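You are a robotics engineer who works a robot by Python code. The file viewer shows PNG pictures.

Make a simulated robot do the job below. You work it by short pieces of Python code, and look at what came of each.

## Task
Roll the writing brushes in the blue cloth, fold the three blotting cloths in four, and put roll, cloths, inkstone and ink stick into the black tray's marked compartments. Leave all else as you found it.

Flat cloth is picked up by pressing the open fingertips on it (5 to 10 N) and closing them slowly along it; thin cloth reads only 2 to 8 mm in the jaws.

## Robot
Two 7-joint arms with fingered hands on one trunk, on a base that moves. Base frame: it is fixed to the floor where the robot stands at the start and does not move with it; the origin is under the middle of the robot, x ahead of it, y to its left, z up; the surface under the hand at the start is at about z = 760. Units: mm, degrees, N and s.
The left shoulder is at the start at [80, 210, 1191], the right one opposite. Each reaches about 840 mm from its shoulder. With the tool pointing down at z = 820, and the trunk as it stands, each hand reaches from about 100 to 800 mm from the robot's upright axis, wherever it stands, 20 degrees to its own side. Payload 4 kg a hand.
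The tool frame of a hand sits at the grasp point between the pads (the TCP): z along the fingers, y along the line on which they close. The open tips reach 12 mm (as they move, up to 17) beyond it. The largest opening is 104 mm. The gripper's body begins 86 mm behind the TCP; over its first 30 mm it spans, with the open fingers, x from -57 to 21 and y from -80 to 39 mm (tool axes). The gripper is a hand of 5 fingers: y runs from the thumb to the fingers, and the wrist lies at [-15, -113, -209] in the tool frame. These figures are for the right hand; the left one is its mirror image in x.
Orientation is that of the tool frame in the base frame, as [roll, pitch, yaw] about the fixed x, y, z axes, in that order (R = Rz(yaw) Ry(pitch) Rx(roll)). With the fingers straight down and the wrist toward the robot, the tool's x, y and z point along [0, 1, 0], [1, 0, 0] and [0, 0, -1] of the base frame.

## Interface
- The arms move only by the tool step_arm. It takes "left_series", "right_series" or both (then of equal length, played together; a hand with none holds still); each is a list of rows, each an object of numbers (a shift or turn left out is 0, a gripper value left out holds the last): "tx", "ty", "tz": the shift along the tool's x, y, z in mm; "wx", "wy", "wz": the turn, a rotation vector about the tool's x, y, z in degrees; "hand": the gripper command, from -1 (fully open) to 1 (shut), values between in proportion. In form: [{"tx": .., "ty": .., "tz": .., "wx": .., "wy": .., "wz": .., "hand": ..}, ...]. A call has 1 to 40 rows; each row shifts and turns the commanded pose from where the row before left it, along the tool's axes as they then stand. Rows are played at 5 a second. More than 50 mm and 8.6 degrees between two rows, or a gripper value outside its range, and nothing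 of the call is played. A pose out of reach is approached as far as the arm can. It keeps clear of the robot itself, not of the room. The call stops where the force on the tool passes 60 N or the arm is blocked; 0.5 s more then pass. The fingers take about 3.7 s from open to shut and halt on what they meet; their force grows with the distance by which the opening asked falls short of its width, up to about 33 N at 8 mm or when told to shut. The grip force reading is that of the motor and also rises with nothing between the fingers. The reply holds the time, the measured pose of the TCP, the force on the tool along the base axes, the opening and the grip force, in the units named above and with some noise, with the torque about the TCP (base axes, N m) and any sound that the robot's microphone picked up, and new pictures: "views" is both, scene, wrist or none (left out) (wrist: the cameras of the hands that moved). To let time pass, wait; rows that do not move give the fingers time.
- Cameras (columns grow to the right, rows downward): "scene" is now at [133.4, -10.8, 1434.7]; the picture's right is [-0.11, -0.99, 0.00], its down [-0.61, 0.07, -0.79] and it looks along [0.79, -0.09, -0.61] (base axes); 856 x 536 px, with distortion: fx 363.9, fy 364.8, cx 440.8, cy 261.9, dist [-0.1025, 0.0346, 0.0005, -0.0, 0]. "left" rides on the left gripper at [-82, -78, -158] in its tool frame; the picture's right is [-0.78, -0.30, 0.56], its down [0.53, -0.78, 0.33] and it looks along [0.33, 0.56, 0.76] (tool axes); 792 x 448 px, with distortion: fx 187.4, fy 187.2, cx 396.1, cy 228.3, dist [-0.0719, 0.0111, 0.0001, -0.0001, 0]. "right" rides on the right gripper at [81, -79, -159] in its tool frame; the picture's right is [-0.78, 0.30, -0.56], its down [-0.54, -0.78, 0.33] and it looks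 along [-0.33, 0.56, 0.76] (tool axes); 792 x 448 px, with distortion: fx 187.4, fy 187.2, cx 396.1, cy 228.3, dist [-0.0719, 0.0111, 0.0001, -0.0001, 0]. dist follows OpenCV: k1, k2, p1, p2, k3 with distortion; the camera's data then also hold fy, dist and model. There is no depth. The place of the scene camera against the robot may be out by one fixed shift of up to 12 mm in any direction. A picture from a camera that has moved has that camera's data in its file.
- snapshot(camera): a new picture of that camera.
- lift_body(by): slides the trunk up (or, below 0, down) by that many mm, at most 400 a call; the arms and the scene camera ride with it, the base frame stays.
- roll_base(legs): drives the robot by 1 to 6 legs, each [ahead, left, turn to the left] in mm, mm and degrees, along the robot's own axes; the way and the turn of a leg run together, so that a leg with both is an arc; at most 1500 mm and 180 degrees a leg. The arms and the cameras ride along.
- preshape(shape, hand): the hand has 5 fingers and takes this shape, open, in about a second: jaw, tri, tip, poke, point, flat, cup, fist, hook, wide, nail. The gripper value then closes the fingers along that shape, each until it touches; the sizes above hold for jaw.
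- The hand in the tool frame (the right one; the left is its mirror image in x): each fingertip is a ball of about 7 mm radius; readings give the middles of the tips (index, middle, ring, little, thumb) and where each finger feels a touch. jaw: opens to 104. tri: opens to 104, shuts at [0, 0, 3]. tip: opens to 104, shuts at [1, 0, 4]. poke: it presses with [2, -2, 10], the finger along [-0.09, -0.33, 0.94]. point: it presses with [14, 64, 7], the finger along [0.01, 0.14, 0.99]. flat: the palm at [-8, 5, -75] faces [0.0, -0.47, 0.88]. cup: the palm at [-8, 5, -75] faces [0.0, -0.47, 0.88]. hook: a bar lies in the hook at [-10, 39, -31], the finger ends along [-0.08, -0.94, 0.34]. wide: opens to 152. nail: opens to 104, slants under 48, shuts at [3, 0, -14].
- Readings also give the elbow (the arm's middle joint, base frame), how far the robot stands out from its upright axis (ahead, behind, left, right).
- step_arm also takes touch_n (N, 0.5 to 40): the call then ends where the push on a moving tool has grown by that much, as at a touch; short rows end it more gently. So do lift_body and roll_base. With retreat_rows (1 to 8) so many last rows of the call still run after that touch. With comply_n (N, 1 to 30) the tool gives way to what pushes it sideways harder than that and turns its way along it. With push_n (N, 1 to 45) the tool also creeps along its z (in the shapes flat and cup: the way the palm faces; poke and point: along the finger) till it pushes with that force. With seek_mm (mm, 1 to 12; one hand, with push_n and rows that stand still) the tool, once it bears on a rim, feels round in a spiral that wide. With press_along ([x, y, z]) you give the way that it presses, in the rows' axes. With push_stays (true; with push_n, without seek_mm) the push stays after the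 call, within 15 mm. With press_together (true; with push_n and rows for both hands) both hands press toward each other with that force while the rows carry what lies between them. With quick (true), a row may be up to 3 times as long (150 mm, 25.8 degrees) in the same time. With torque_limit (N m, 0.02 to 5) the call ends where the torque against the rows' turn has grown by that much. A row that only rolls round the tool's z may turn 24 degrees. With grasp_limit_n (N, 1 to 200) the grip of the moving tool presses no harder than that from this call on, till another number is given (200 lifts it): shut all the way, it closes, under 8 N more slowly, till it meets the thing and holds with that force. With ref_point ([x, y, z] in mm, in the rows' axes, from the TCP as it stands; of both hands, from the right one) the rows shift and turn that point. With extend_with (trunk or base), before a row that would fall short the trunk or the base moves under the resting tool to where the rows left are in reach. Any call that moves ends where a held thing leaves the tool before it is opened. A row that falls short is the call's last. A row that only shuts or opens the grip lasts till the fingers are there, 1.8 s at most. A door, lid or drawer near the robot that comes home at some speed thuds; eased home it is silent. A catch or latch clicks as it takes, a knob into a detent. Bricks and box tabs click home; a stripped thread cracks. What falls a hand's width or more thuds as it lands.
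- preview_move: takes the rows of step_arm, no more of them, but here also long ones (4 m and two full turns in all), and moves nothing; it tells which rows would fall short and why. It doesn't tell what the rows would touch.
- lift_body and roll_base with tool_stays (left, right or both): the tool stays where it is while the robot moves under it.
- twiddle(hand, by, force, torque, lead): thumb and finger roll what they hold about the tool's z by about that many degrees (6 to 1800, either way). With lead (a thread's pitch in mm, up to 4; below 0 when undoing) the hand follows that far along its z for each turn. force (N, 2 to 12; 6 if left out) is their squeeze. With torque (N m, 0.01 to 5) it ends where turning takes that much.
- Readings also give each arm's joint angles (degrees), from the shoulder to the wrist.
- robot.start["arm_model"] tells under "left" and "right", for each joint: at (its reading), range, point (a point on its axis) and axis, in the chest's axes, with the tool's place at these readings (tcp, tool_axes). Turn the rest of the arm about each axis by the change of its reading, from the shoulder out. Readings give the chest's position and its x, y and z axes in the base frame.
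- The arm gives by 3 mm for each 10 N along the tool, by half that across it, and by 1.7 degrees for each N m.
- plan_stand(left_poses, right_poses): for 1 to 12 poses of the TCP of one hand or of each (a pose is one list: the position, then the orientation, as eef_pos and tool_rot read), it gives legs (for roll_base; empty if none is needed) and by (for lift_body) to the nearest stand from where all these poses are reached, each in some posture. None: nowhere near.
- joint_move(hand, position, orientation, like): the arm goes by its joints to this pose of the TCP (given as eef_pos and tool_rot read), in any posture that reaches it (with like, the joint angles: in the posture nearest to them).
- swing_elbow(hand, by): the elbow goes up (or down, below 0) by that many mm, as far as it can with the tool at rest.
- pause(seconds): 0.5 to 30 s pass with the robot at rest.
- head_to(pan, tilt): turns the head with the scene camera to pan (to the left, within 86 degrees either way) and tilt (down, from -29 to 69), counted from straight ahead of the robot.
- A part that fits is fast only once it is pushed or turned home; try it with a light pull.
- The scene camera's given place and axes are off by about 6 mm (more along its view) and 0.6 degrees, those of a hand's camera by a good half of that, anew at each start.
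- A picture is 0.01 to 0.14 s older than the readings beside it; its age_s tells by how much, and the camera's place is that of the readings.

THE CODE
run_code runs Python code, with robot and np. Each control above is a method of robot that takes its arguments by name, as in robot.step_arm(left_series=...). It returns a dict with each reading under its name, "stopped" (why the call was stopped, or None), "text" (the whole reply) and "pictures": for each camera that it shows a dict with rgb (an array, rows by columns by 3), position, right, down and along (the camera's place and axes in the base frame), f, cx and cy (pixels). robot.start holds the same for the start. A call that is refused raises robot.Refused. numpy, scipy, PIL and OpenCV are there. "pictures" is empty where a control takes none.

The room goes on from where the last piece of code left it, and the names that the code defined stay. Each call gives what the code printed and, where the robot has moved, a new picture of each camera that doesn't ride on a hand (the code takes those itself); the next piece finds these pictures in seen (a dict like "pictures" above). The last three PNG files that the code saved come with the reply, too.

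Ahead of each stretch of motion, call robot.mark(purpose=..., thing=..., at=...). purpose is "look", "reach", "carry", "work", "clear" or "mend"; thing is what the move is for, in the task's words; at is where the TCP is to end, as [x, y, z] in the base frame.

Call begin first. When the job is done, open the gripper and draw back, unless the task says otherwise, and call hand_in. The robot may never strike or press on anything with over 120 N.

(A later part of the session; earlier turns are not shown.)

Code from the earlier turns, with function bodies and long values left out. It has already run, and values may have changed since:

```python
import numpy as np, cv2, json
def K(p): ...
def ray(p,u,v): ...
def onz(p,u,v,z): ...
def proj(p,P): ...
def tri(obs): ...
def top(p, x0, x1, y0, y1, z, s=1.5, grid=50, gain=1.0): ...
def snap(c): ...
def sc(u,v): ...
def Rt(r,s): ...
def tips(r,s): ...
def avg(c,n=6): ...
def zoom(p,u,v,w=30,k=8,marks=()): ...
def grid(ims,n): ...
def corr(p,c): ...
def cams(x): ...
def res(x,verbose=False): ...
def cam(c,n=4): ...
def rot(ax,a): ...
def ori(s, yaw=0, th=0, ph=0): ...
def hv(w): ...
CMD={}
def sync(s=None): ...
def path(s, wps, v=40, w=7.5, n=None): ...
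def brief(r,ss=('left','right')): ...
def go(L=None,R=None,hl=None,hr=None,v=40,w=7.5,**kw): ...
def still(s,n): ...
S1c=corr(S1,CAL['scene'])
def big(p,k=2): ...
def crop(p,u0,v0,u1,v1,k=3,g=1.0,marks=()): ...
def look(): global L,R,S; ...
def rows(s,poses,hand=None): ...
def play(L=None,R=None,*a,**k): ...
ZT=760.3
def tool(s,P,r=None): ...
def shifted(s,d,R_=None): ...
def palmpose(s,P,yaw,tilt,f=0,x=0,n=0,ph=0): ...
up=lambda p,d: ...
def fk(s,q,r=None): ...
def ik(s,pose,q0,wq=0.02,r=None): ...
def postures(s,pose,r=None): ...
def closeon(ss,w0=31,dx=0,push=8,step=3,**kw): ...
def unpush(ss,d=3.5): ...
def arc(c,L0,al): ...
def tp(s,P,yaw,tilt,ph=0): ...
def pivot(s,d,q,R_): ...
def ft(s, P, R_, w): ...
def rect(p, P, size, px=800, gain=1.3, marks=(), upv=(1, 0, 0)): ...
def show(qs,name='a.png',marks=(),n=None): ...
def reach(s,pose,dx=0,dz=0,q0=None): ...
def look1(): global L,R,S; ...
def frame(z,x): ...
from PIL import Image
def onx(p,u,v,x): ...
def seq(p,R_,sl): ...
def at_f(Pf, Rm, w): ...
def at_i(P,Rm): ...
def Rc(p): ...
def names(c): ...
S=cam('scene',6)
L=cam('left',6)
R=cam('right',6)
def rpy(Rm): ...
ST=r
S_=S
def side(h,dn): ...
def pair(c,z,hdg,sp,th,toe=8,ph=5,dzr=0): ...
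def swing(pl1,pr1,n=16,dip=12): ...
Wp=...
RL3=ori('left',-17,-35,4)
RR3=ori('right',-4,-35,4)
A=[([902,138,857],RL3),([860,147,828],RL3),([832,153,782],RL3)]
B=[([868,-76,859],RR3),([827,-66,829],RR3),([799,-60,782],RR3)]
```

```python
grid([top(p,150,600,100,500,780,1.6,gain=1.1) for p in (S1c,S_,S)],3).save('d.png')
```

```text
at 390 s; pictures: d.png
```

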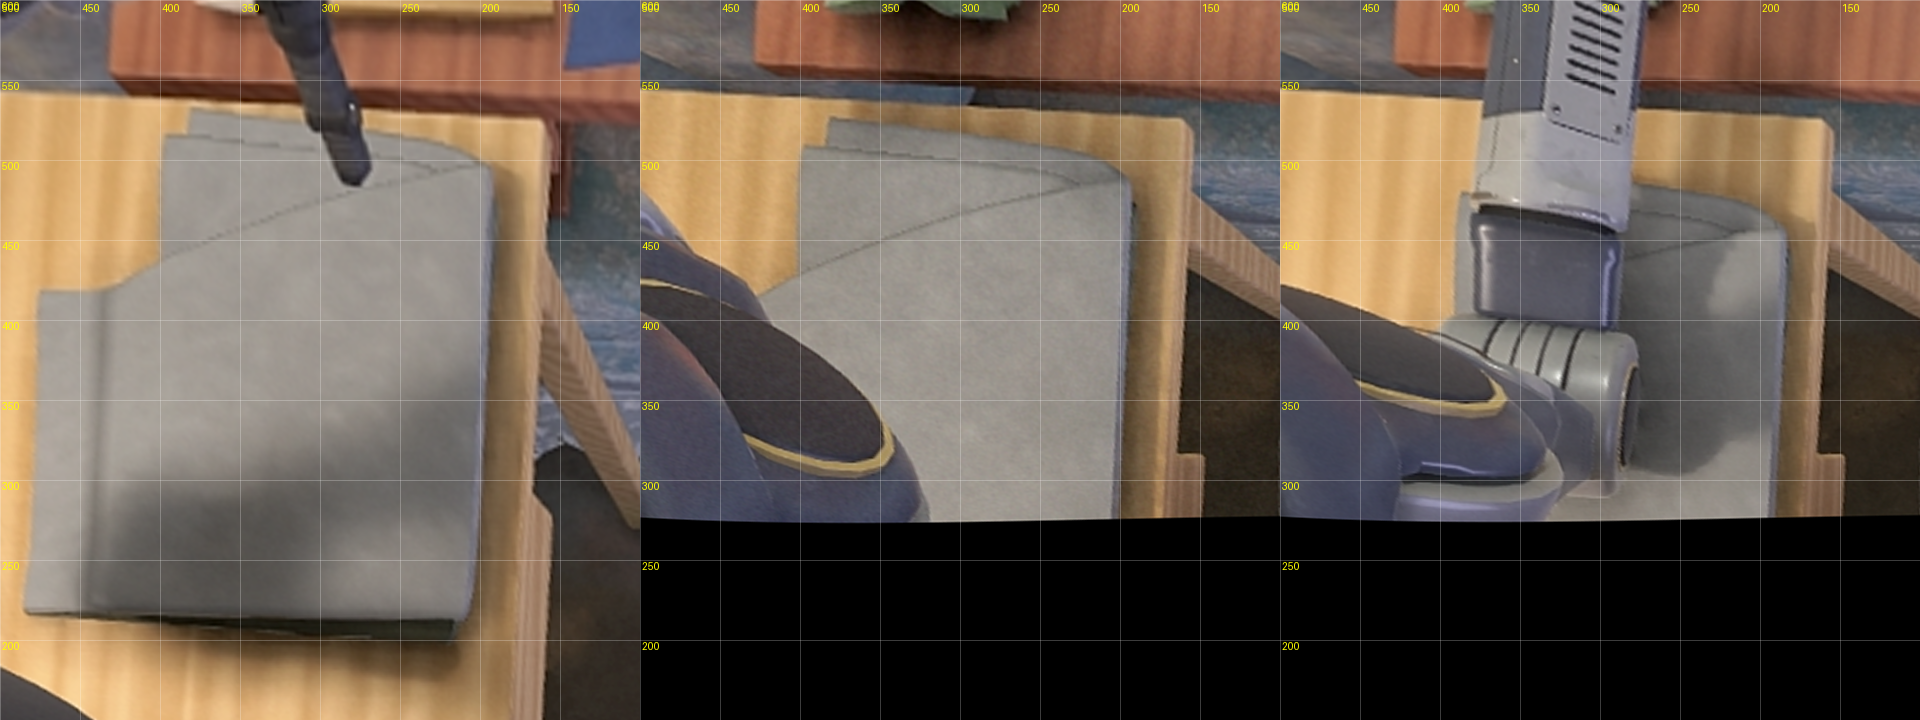

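```python
robot.mark(purpose='mend',thing='left elbow off the side table',at=[832,152,783])
r=robot.lift_body(by=50,tool_stays='both');ST=r;sync();brief(r);look()
grid([top(p,150,600,100,500,795,1.6,gain=1.1) for p in (S1c,S_,S)],3).save('d.png')
show([rect(p,[830,45,780],330,600,1.5) for p in (S,L,R)],'b.png')
```

```text
t 391.9 stopped: None
  left [831.4, 152.8, 782.3] [145.2, 3.7, 70.5] F [1.8, 1.4, 1.3] open 5.2 grip 12.2 j [62, 25, -76, 74, 75, -15, -50] elb [341.0, 296.0, 917.0]
  right [798.2, -59.1, 782.8] [144.8, -2.9, 88.2] F [-0.2, -0.1, 1.9] open 0.0 grip 12.5 j [1, 11, -39, 77, -61, -39, 78] elb [342.0, -254.0, 894.0]
  | the left forearm leant on something, up to 42 N
at 392 s; pictures: scene, d.png, b.png
```

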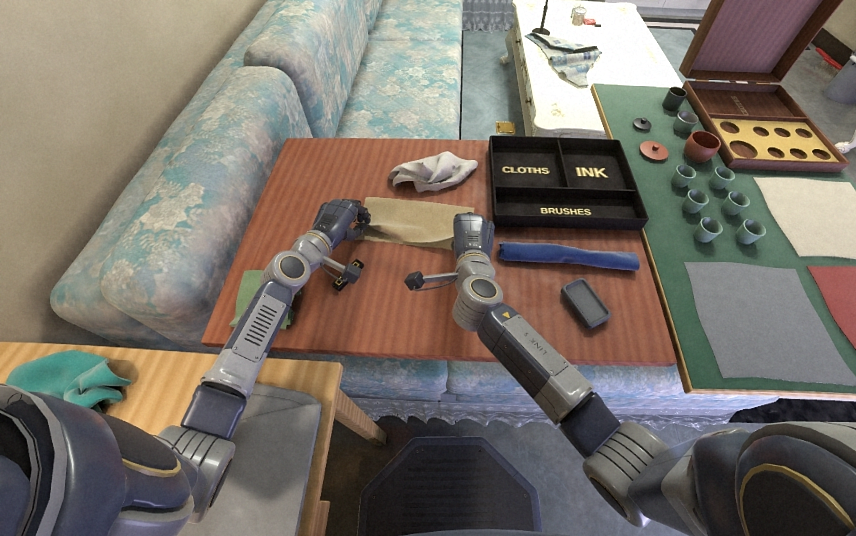

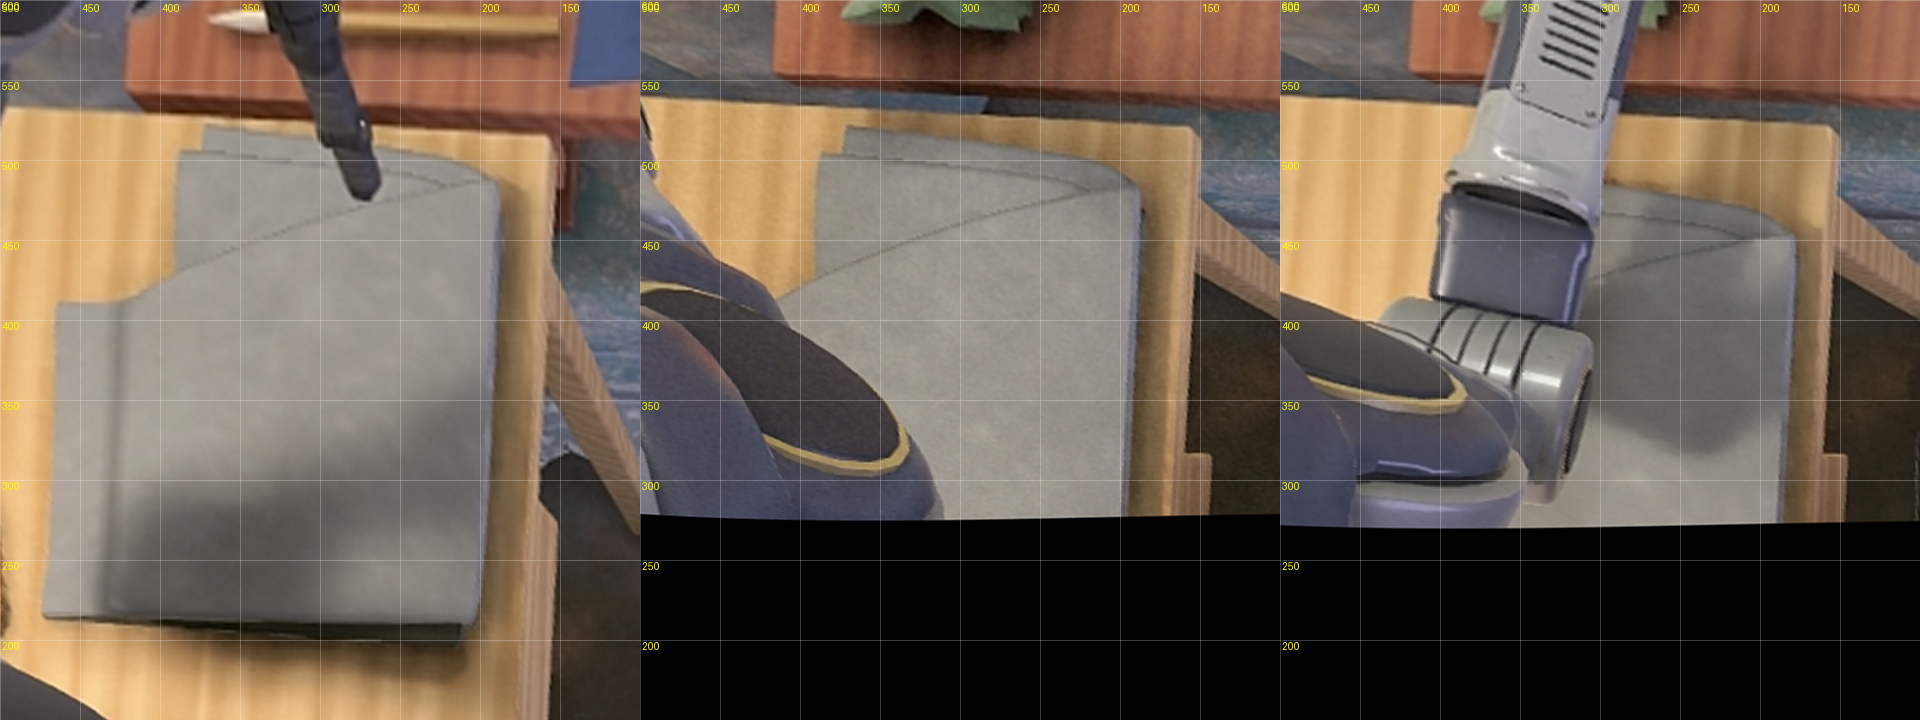

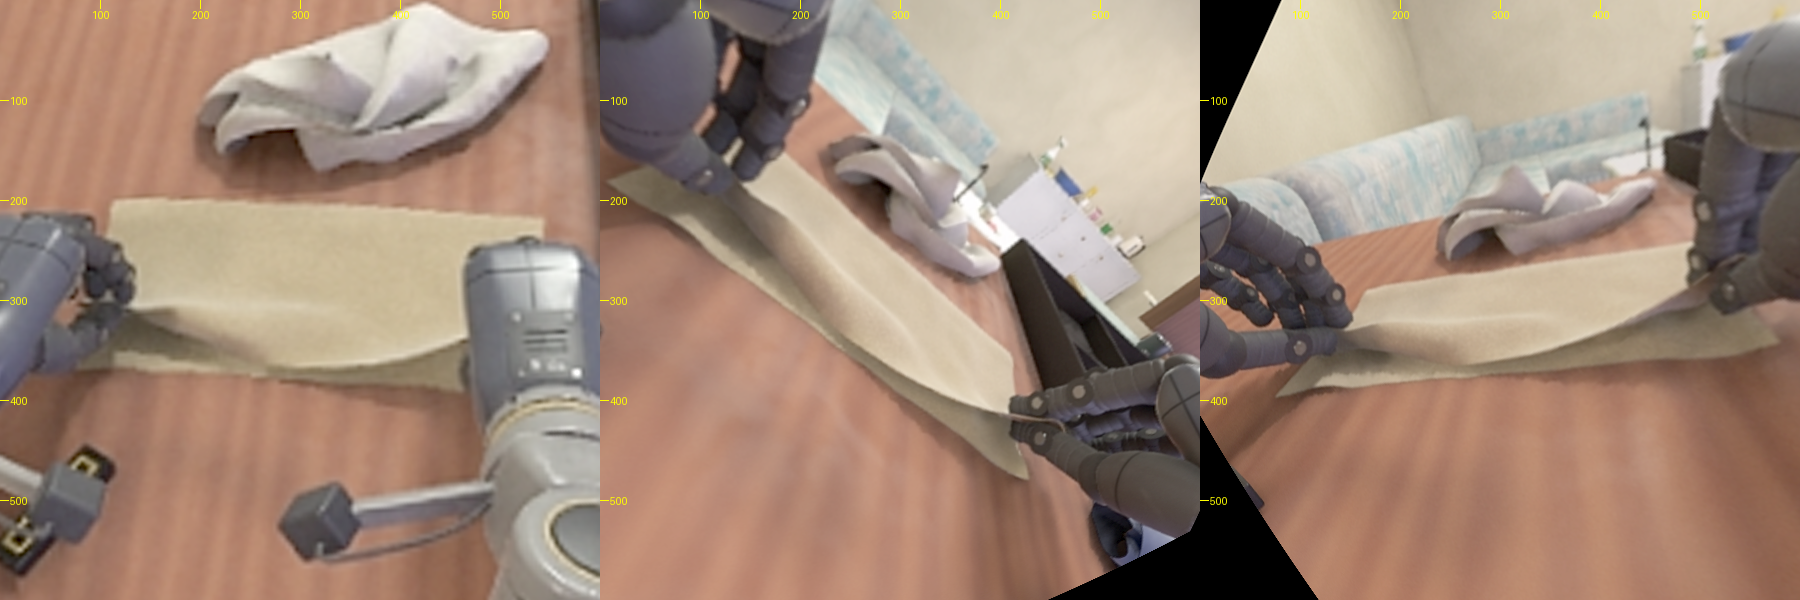

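```python
ee=np.array([-np.cos(np.radians(-11)),-np.sin(np.radians(-11)),0])
pl,pr=CMD['left'][0].copy(),CMD['right'][0].copy()
robot.mark(purpose='clear',thing='beige blotting cloth',at=(pr+ee*60+[0,0,60]).round().tolist())
st=((2,-2),(4,-3),(4,-1),(4,1),(4,2))
r=play([(pl+ee*a+[0,0,z+1],RL3) for a,z in st],[(pr+ee*a+[0,0,z],RR3) for a,z in st],[1,1,hv(10),hv(16),hv(20)],[1,1,hv(10),hv(16),hv(20)]);look()
q3=[rect(p,pl,130,600,1.7,upv=(0,0,1)) for p in (S,L,R)]+[rect(p,pr,130,600,1.7,upv=(0,0,1)) for p in (S,L,R)]
show(q3,n=3)
```

```text
t 393.4 stopped: None
  left [827.6, 153.4, 785.5] [144.7, 3.3, 70.9] F [1.5, 1.2, 0.4] open 20.0 grip 0.0 j [64, 24, -76, 75, 73, -15, -49] elb [335.0, 292.0, 915.0]
  right [794.3, -57.6, 784.7] [144.9, -3.4, 88.2] F [1.4, 0.7, 1.4] open 20.4 grip 0.1 j [1, 10, -38, 78, -61, -39, 78] elb [339.0, -254.0, 893.0]
  | left joints allow a turn about the tool's z of: [0.0, 0.0]
  | right joints allow a turn about the tool's z of: [130.0, -20.0]
at 393 s; pictures: scene, a.png
```

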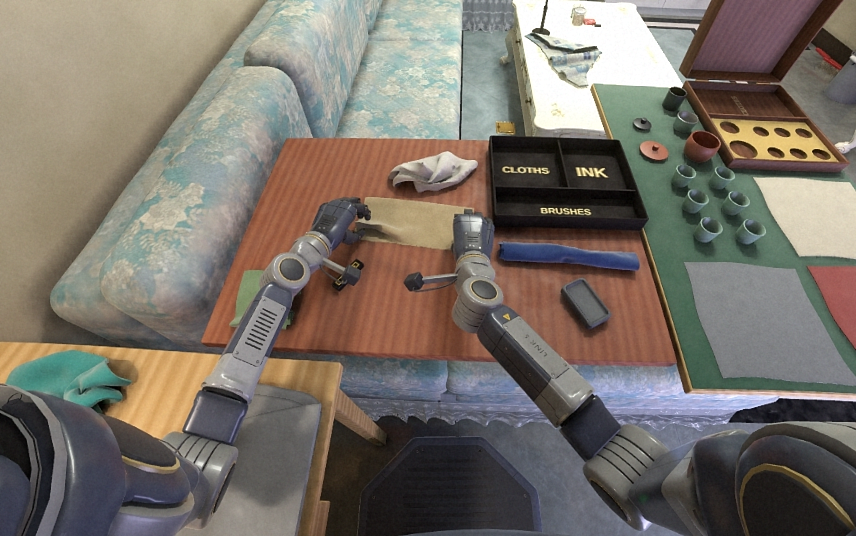

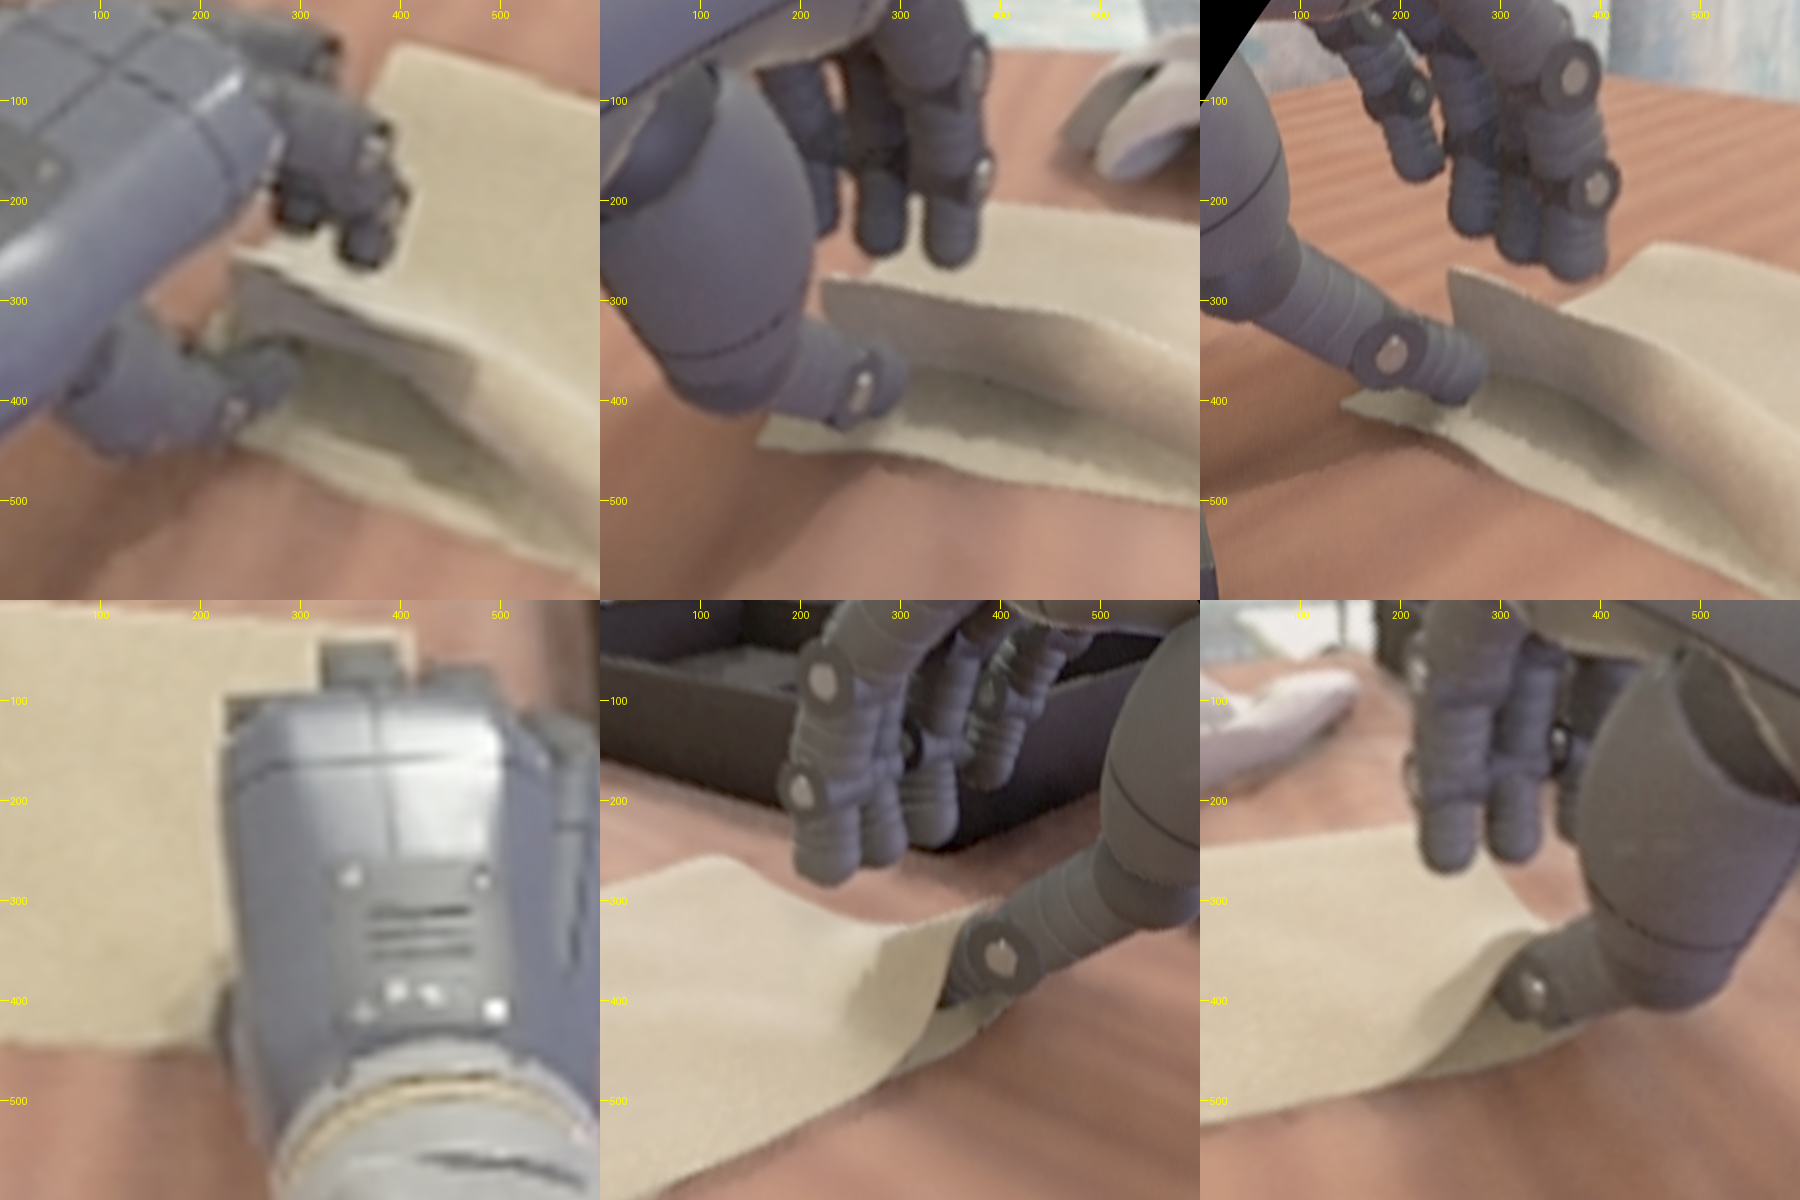

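```python
print('apex',tri([(q3[0],228,250),(q3[1],220,278),(q3[2],250,267)]))
for u,v in ((320,368),(400,382),(470,405)): print(onz(q3[1],u,v,763))
for u,v in ((300,378),(350,385),(420,425)): print(onz(q3[2],u,v,763))
print(np.round(tips(ST,'left'),1))
grid([top(p,780,900,80,200,763,5,grid=20,gain=1.5) for p in (S,L,R)],3).save('a.png')
```

```text
apex (array([839.24378519, 171.92214887, 782.93842734]), [0.1, 0.5, 0.4])
[834.53003788 148.4459436  763.        ]
[830.93449382 130.10866851 763.        ]
[823.80996394 114.92500054 763.        ]
[832.17816683 153.18870087 763.        ]
[835.42157096 142.06406274 763.        ]
[827.6897759  120.39972983 763.        ]
[[840.4 142.7 792.5]
 [846.7 158.9 791.5]
 [849.5 174.7 793.8]
 [850.9 192.5 804.6]
 [815.7 156.9 772.9]]
at 393 s; pictures: a.png
```

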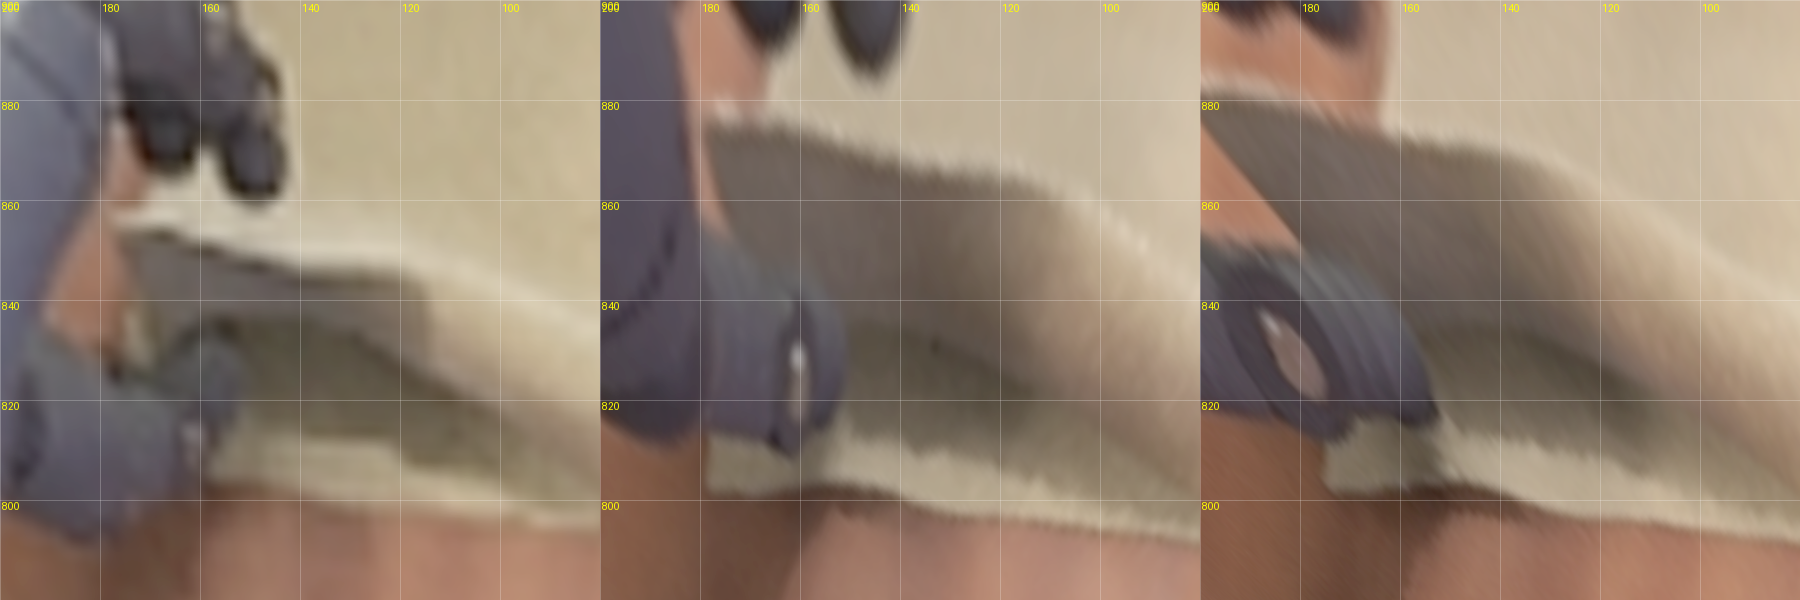

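```python
off=np.array(ST['left_eef_pos'])-np.array(tips(ST,'left')[4])
sync('left');Rq=CMD['left'][1]
th=[(818,156,781),(823,154.5,787),(830,153,788),(838,151,785),(845,150,779),(850,149,773),(851,149,770.5),(847,150,770.3),(839,151.5,770.3),(831,153,770.3),(824,154.5,770.3),(821,155,771)]
P=[(np.array(t)+off,Rq) for t in th]
pr=CMD['right'][0].copy()
Q=[(pr+ee*a+[0,0,z],RR3) for a,z in ((5,0),(14,0),(24,1),(33,5),(40,16),(45,34),(46,55),(46,70))]
robot.mark(purpose='work',thing='beige blotting cloth',at=(np.array(th[-1])+off).round().tolist())
r=play(P,Q,hv(20),hv(22));look()
grid([top(p,720,980,-140,210,ZT+4,1.9,gain=1.3) for p in (S,L,R)],3).save('a.png')
show([rect(p,[830,130,772],170,600,1.6,upv=(0,0,1)) for p in (S,L,R)],'b.png')
```

```text
t 397.0 stopped: None
  left [832.7, 151.4, 783.9] [144.7, 3.3, 70.8] F [2.9, 0.2, 2.1] open 21.8 grip 0.1 j [62, 26, -78, 74, 75, -13, -48] elb [343.0, 300.0, 920.0]
  right [749.9, -49.9, 854.0] [144.9, -3.4, 88.2] F [1.1, 1.0, 1.7] open 23.0 grip 0.1 j [0, 5, -39, 96, -53, -48, 63] elb [310.0, -253.0, 892.0]
  | left joints allow a turn about the tool's z of: [0.0, 0.0]
  | right joints allow a turn about the tool's z of: [180.0, -20.0]
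at 397 s; pictures: scene, a.png, b.png
```

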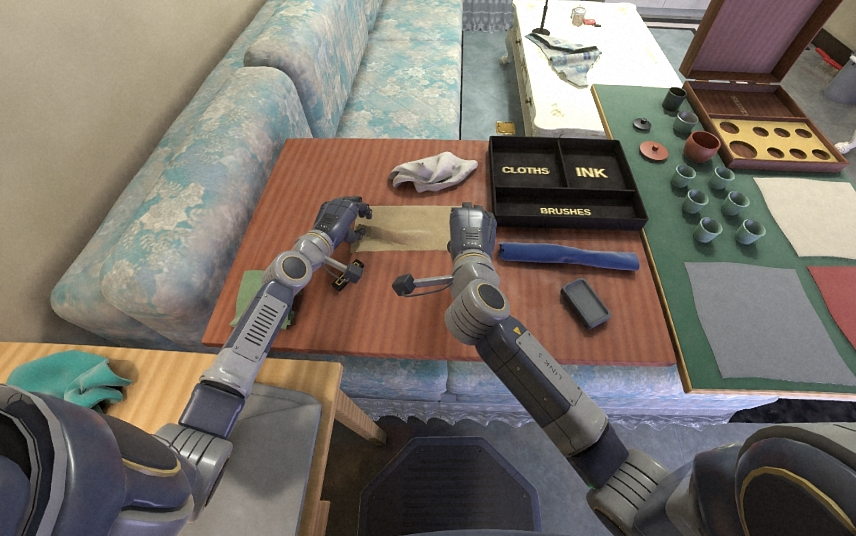

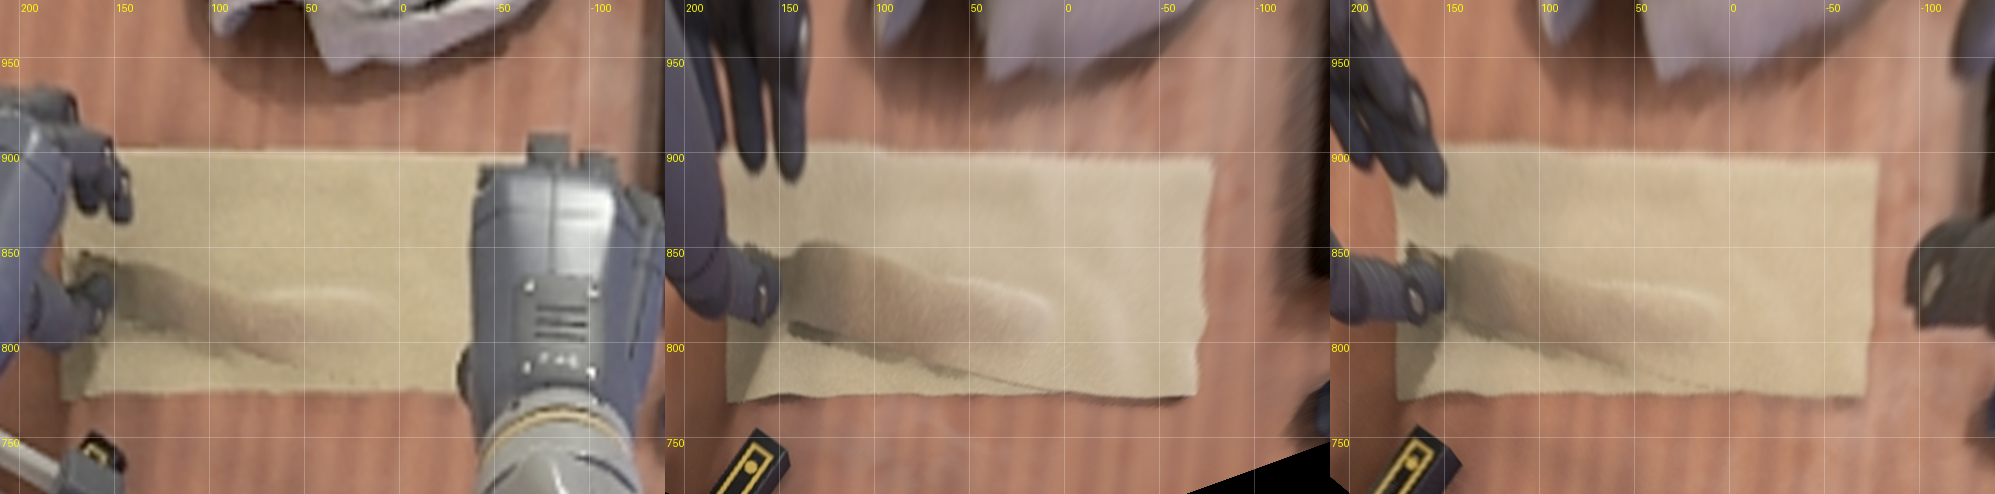

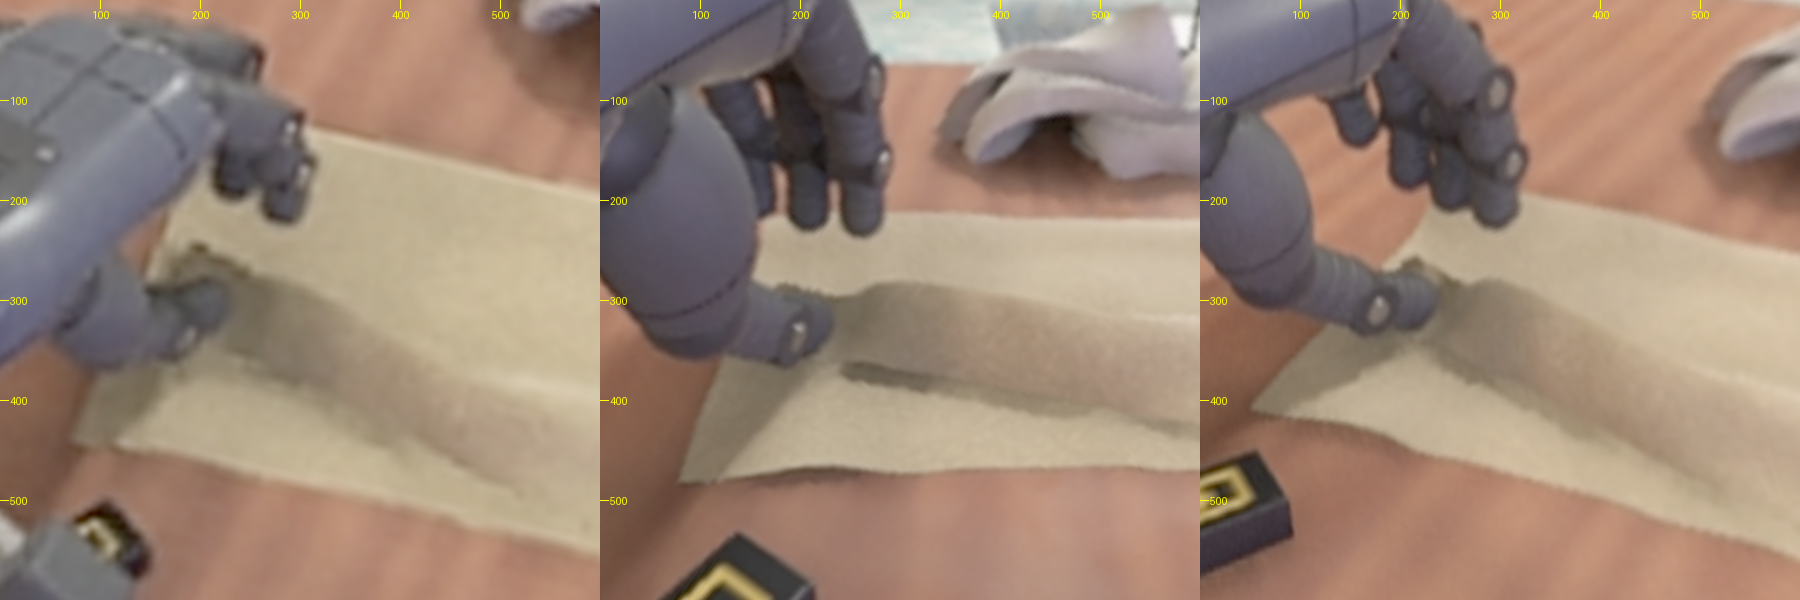

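```python
Rw=ori('left',-8,-8,2)
robot.mark(purpose='mend',thing='beige blotting cloth',at=[832,150,776])
r=go([shifted('left',[-1,0,12]),([831,150,800],Rw)],None,hv(32),v=14,w=5);look()
grid([top(p,740,920,40,220,770,3.4,grid=20,gain=1.4) for p in (S,L,R)],3).save('a.png')
qw=[rect(p,[830,140,772],150,600,1.6,upv=(0,0,1)) for p in (S,L,R)];show(qw,'b.png');print(np.round(tips(r,'left'),1))
```

```text
t 399.2 stopped: None
  left [831.0, 149.4, 799.3] [171.9, 2.0, 81.8] F [1.9, 1.4, 0.1] open 32.2 grip 0.0 j [37, 32, -53, 79, 20, -53, 10] elb [411.0, 280.0, 931.0]
  | left joints allow a turn about the tool's z of: [110.0, -140.0]
[[852.6 140.  798.9]
 [855.7 157.3 799. ]
 [857.5 173.3 801.6]
 [860.6 190.1 813.1]
 [806.6 152.4 792.6]]
at 399 s; pictures: scene, a.png, b.png
```

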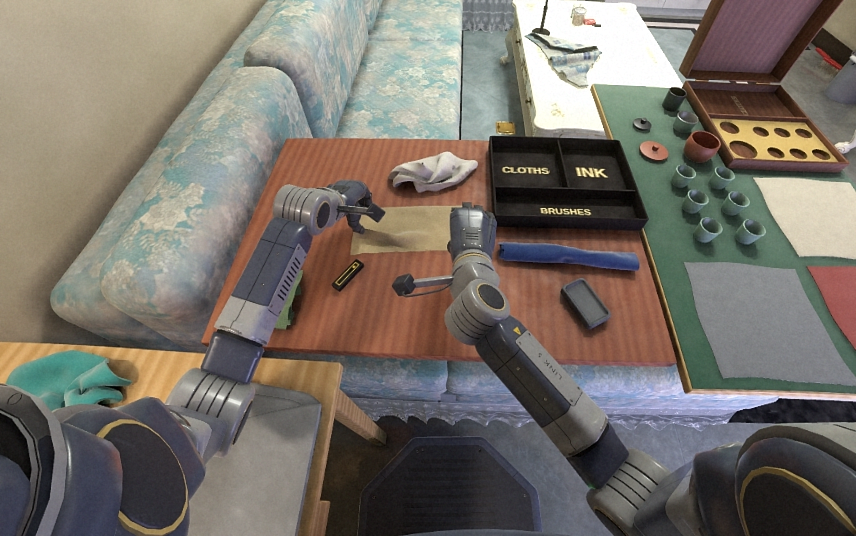

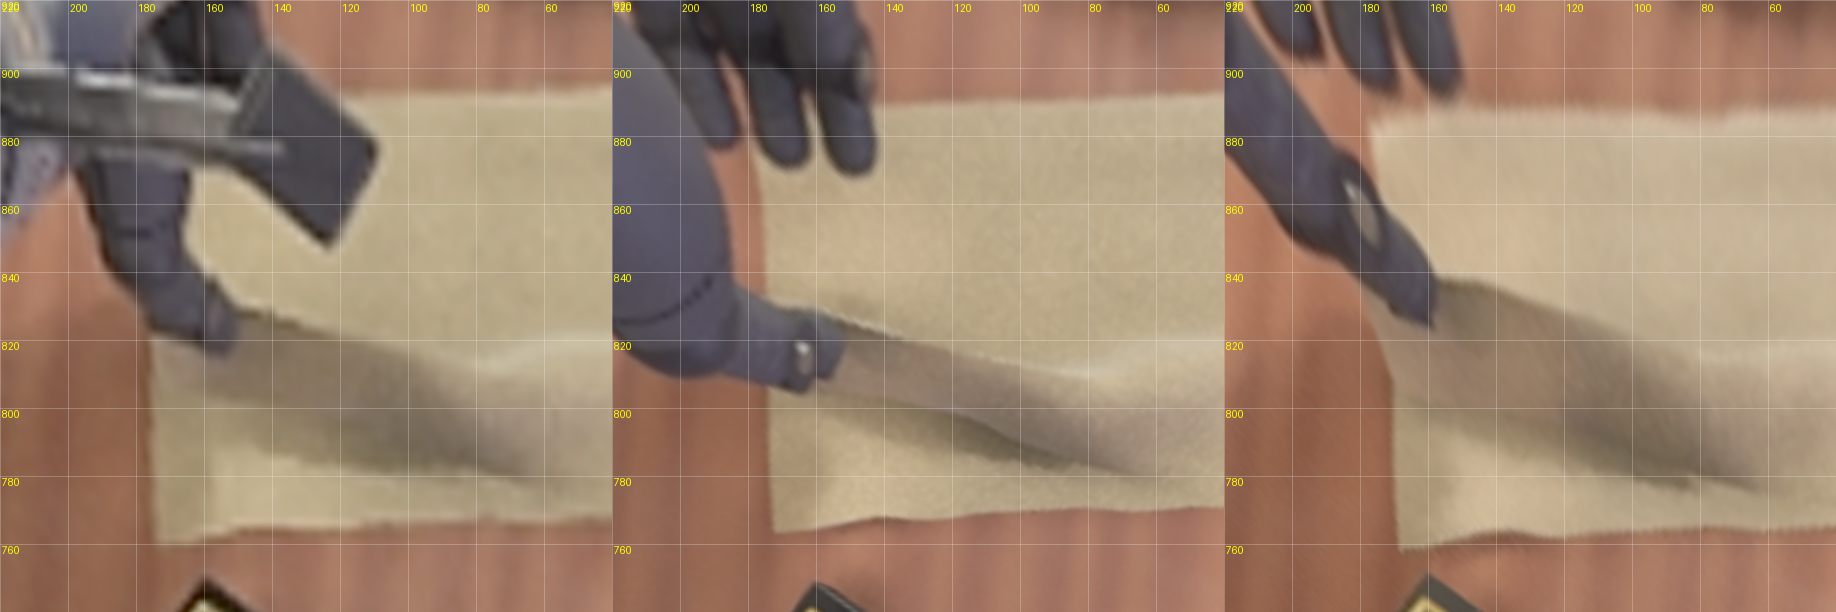

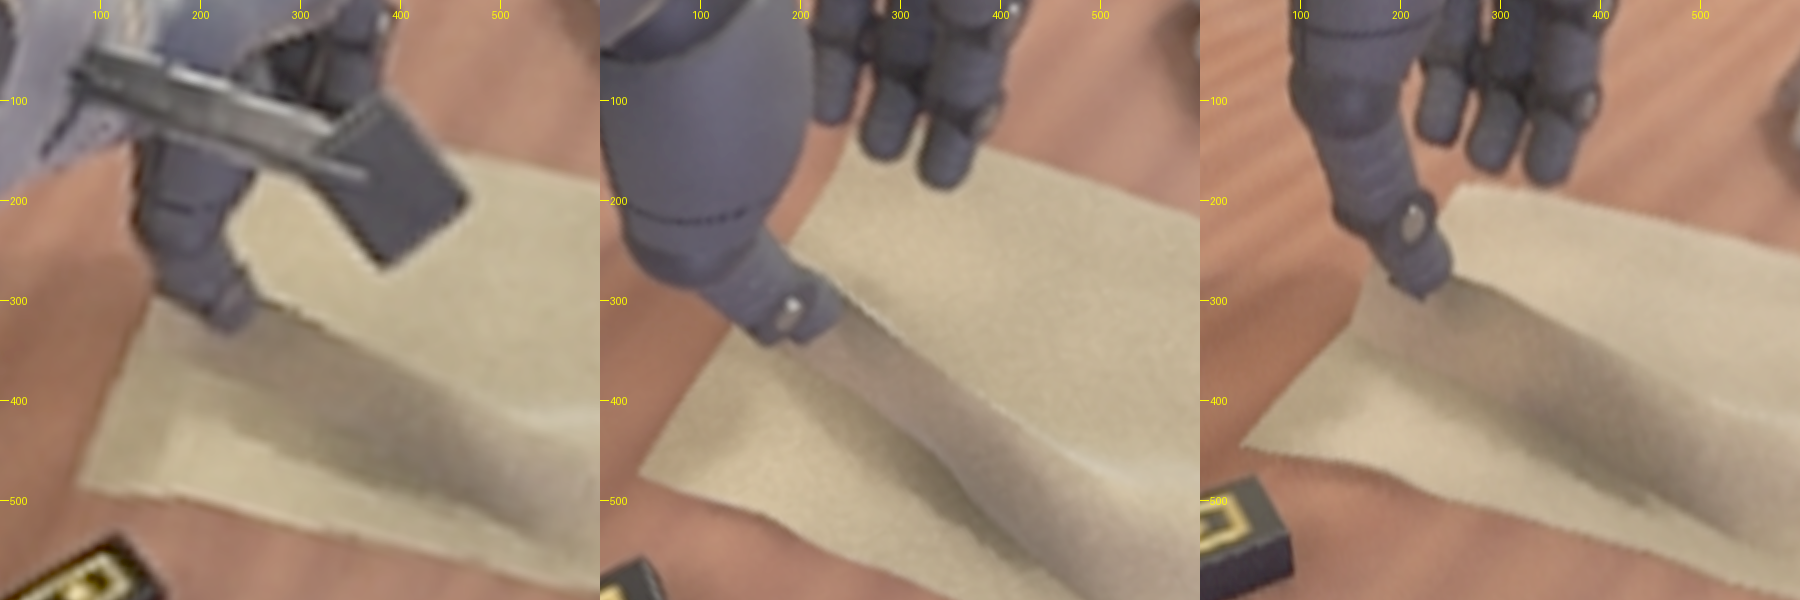

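```python
Rw=ori('left',-10,-4,2)
p1=np.array([822,152,778.5])
r=go([(p1+[2,0,8],Rw),(p1,Rw)],None,hv(30),v=12)
r=play(still('left',8),None,[hv(w) for w in (24,18,12,6,0)]+[1,1,1]);look()
qw=[rect(p,[820,140,775],150,600,1.6,upv=(0,0,1)) for p in (S,L,R)];print(np.round(tips(r,'left'),1))
Rv=ori('left',-4,-22,2)
r=go([([816,153,795],Rw),([790,155,800],Rv),([768,156,794],Rv)],None,1,v=12,w=5);look()
show(qw+[rect(p,[790,130,775],200,600,1.6,upv=(0,0,1)) for p in (S,L,R)],'b.png',n=3)
grid([top(p,720,980,-140,210,ZT+4,1.9,gain=1.3) for p in (S,L,R)],3).save('a.png')
```

```text
t 400.1 stopped: None
  left [821.9, 151.4, 778.3] [176.0, 2.0, 79.9] F [1.5, 0.6, -0.5] open 30.2 grip 0.0 j [36, 32, -54, 76, 24, -54, 6] elb [414.0, 282.0, 933.0]
  | left joints allow a turn about the tool's z of: [100.0, -130.0]
t 403.9 stopped: None
  left [822.0, 151.2, 778.3] [176.0, 2.1, 79.9] F [1.6, 0.5, -0.4] open 6.2 grip 12.1 j [36, 32, -54, 76, 24, -54, 6] elb [414.0, 282.0, 933.0]
  | left_mean force: [1.56, 0.6, -0.59]
  | right_mean force: [1.09, 0.99, 1.72]
  | left joints allow a turn about the tool's z of: [100.0, -130.0]
[[831.4 143.4 776.3]
 [832.1 159.9 775. ]
 [831.8 177.1 777.4]
 [836.  192.7 790.1]
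 [817.3 151.  777.3]]
t 406.3 stopped: None
  left [768.0, 155.9, 793.6] [158.2, 1.7, 85.2] F [2.0, 0.3, 0.1] open 6.2 grip 12.2 j [56, 3, -56, 95, 10, -38, -7] elb [290.0, 191.0, 891.0]
  | left joints allow a turn about the tool's z of: [220.0, -210.0]
at 406 s; pictures: scene, b.png, a.png
```

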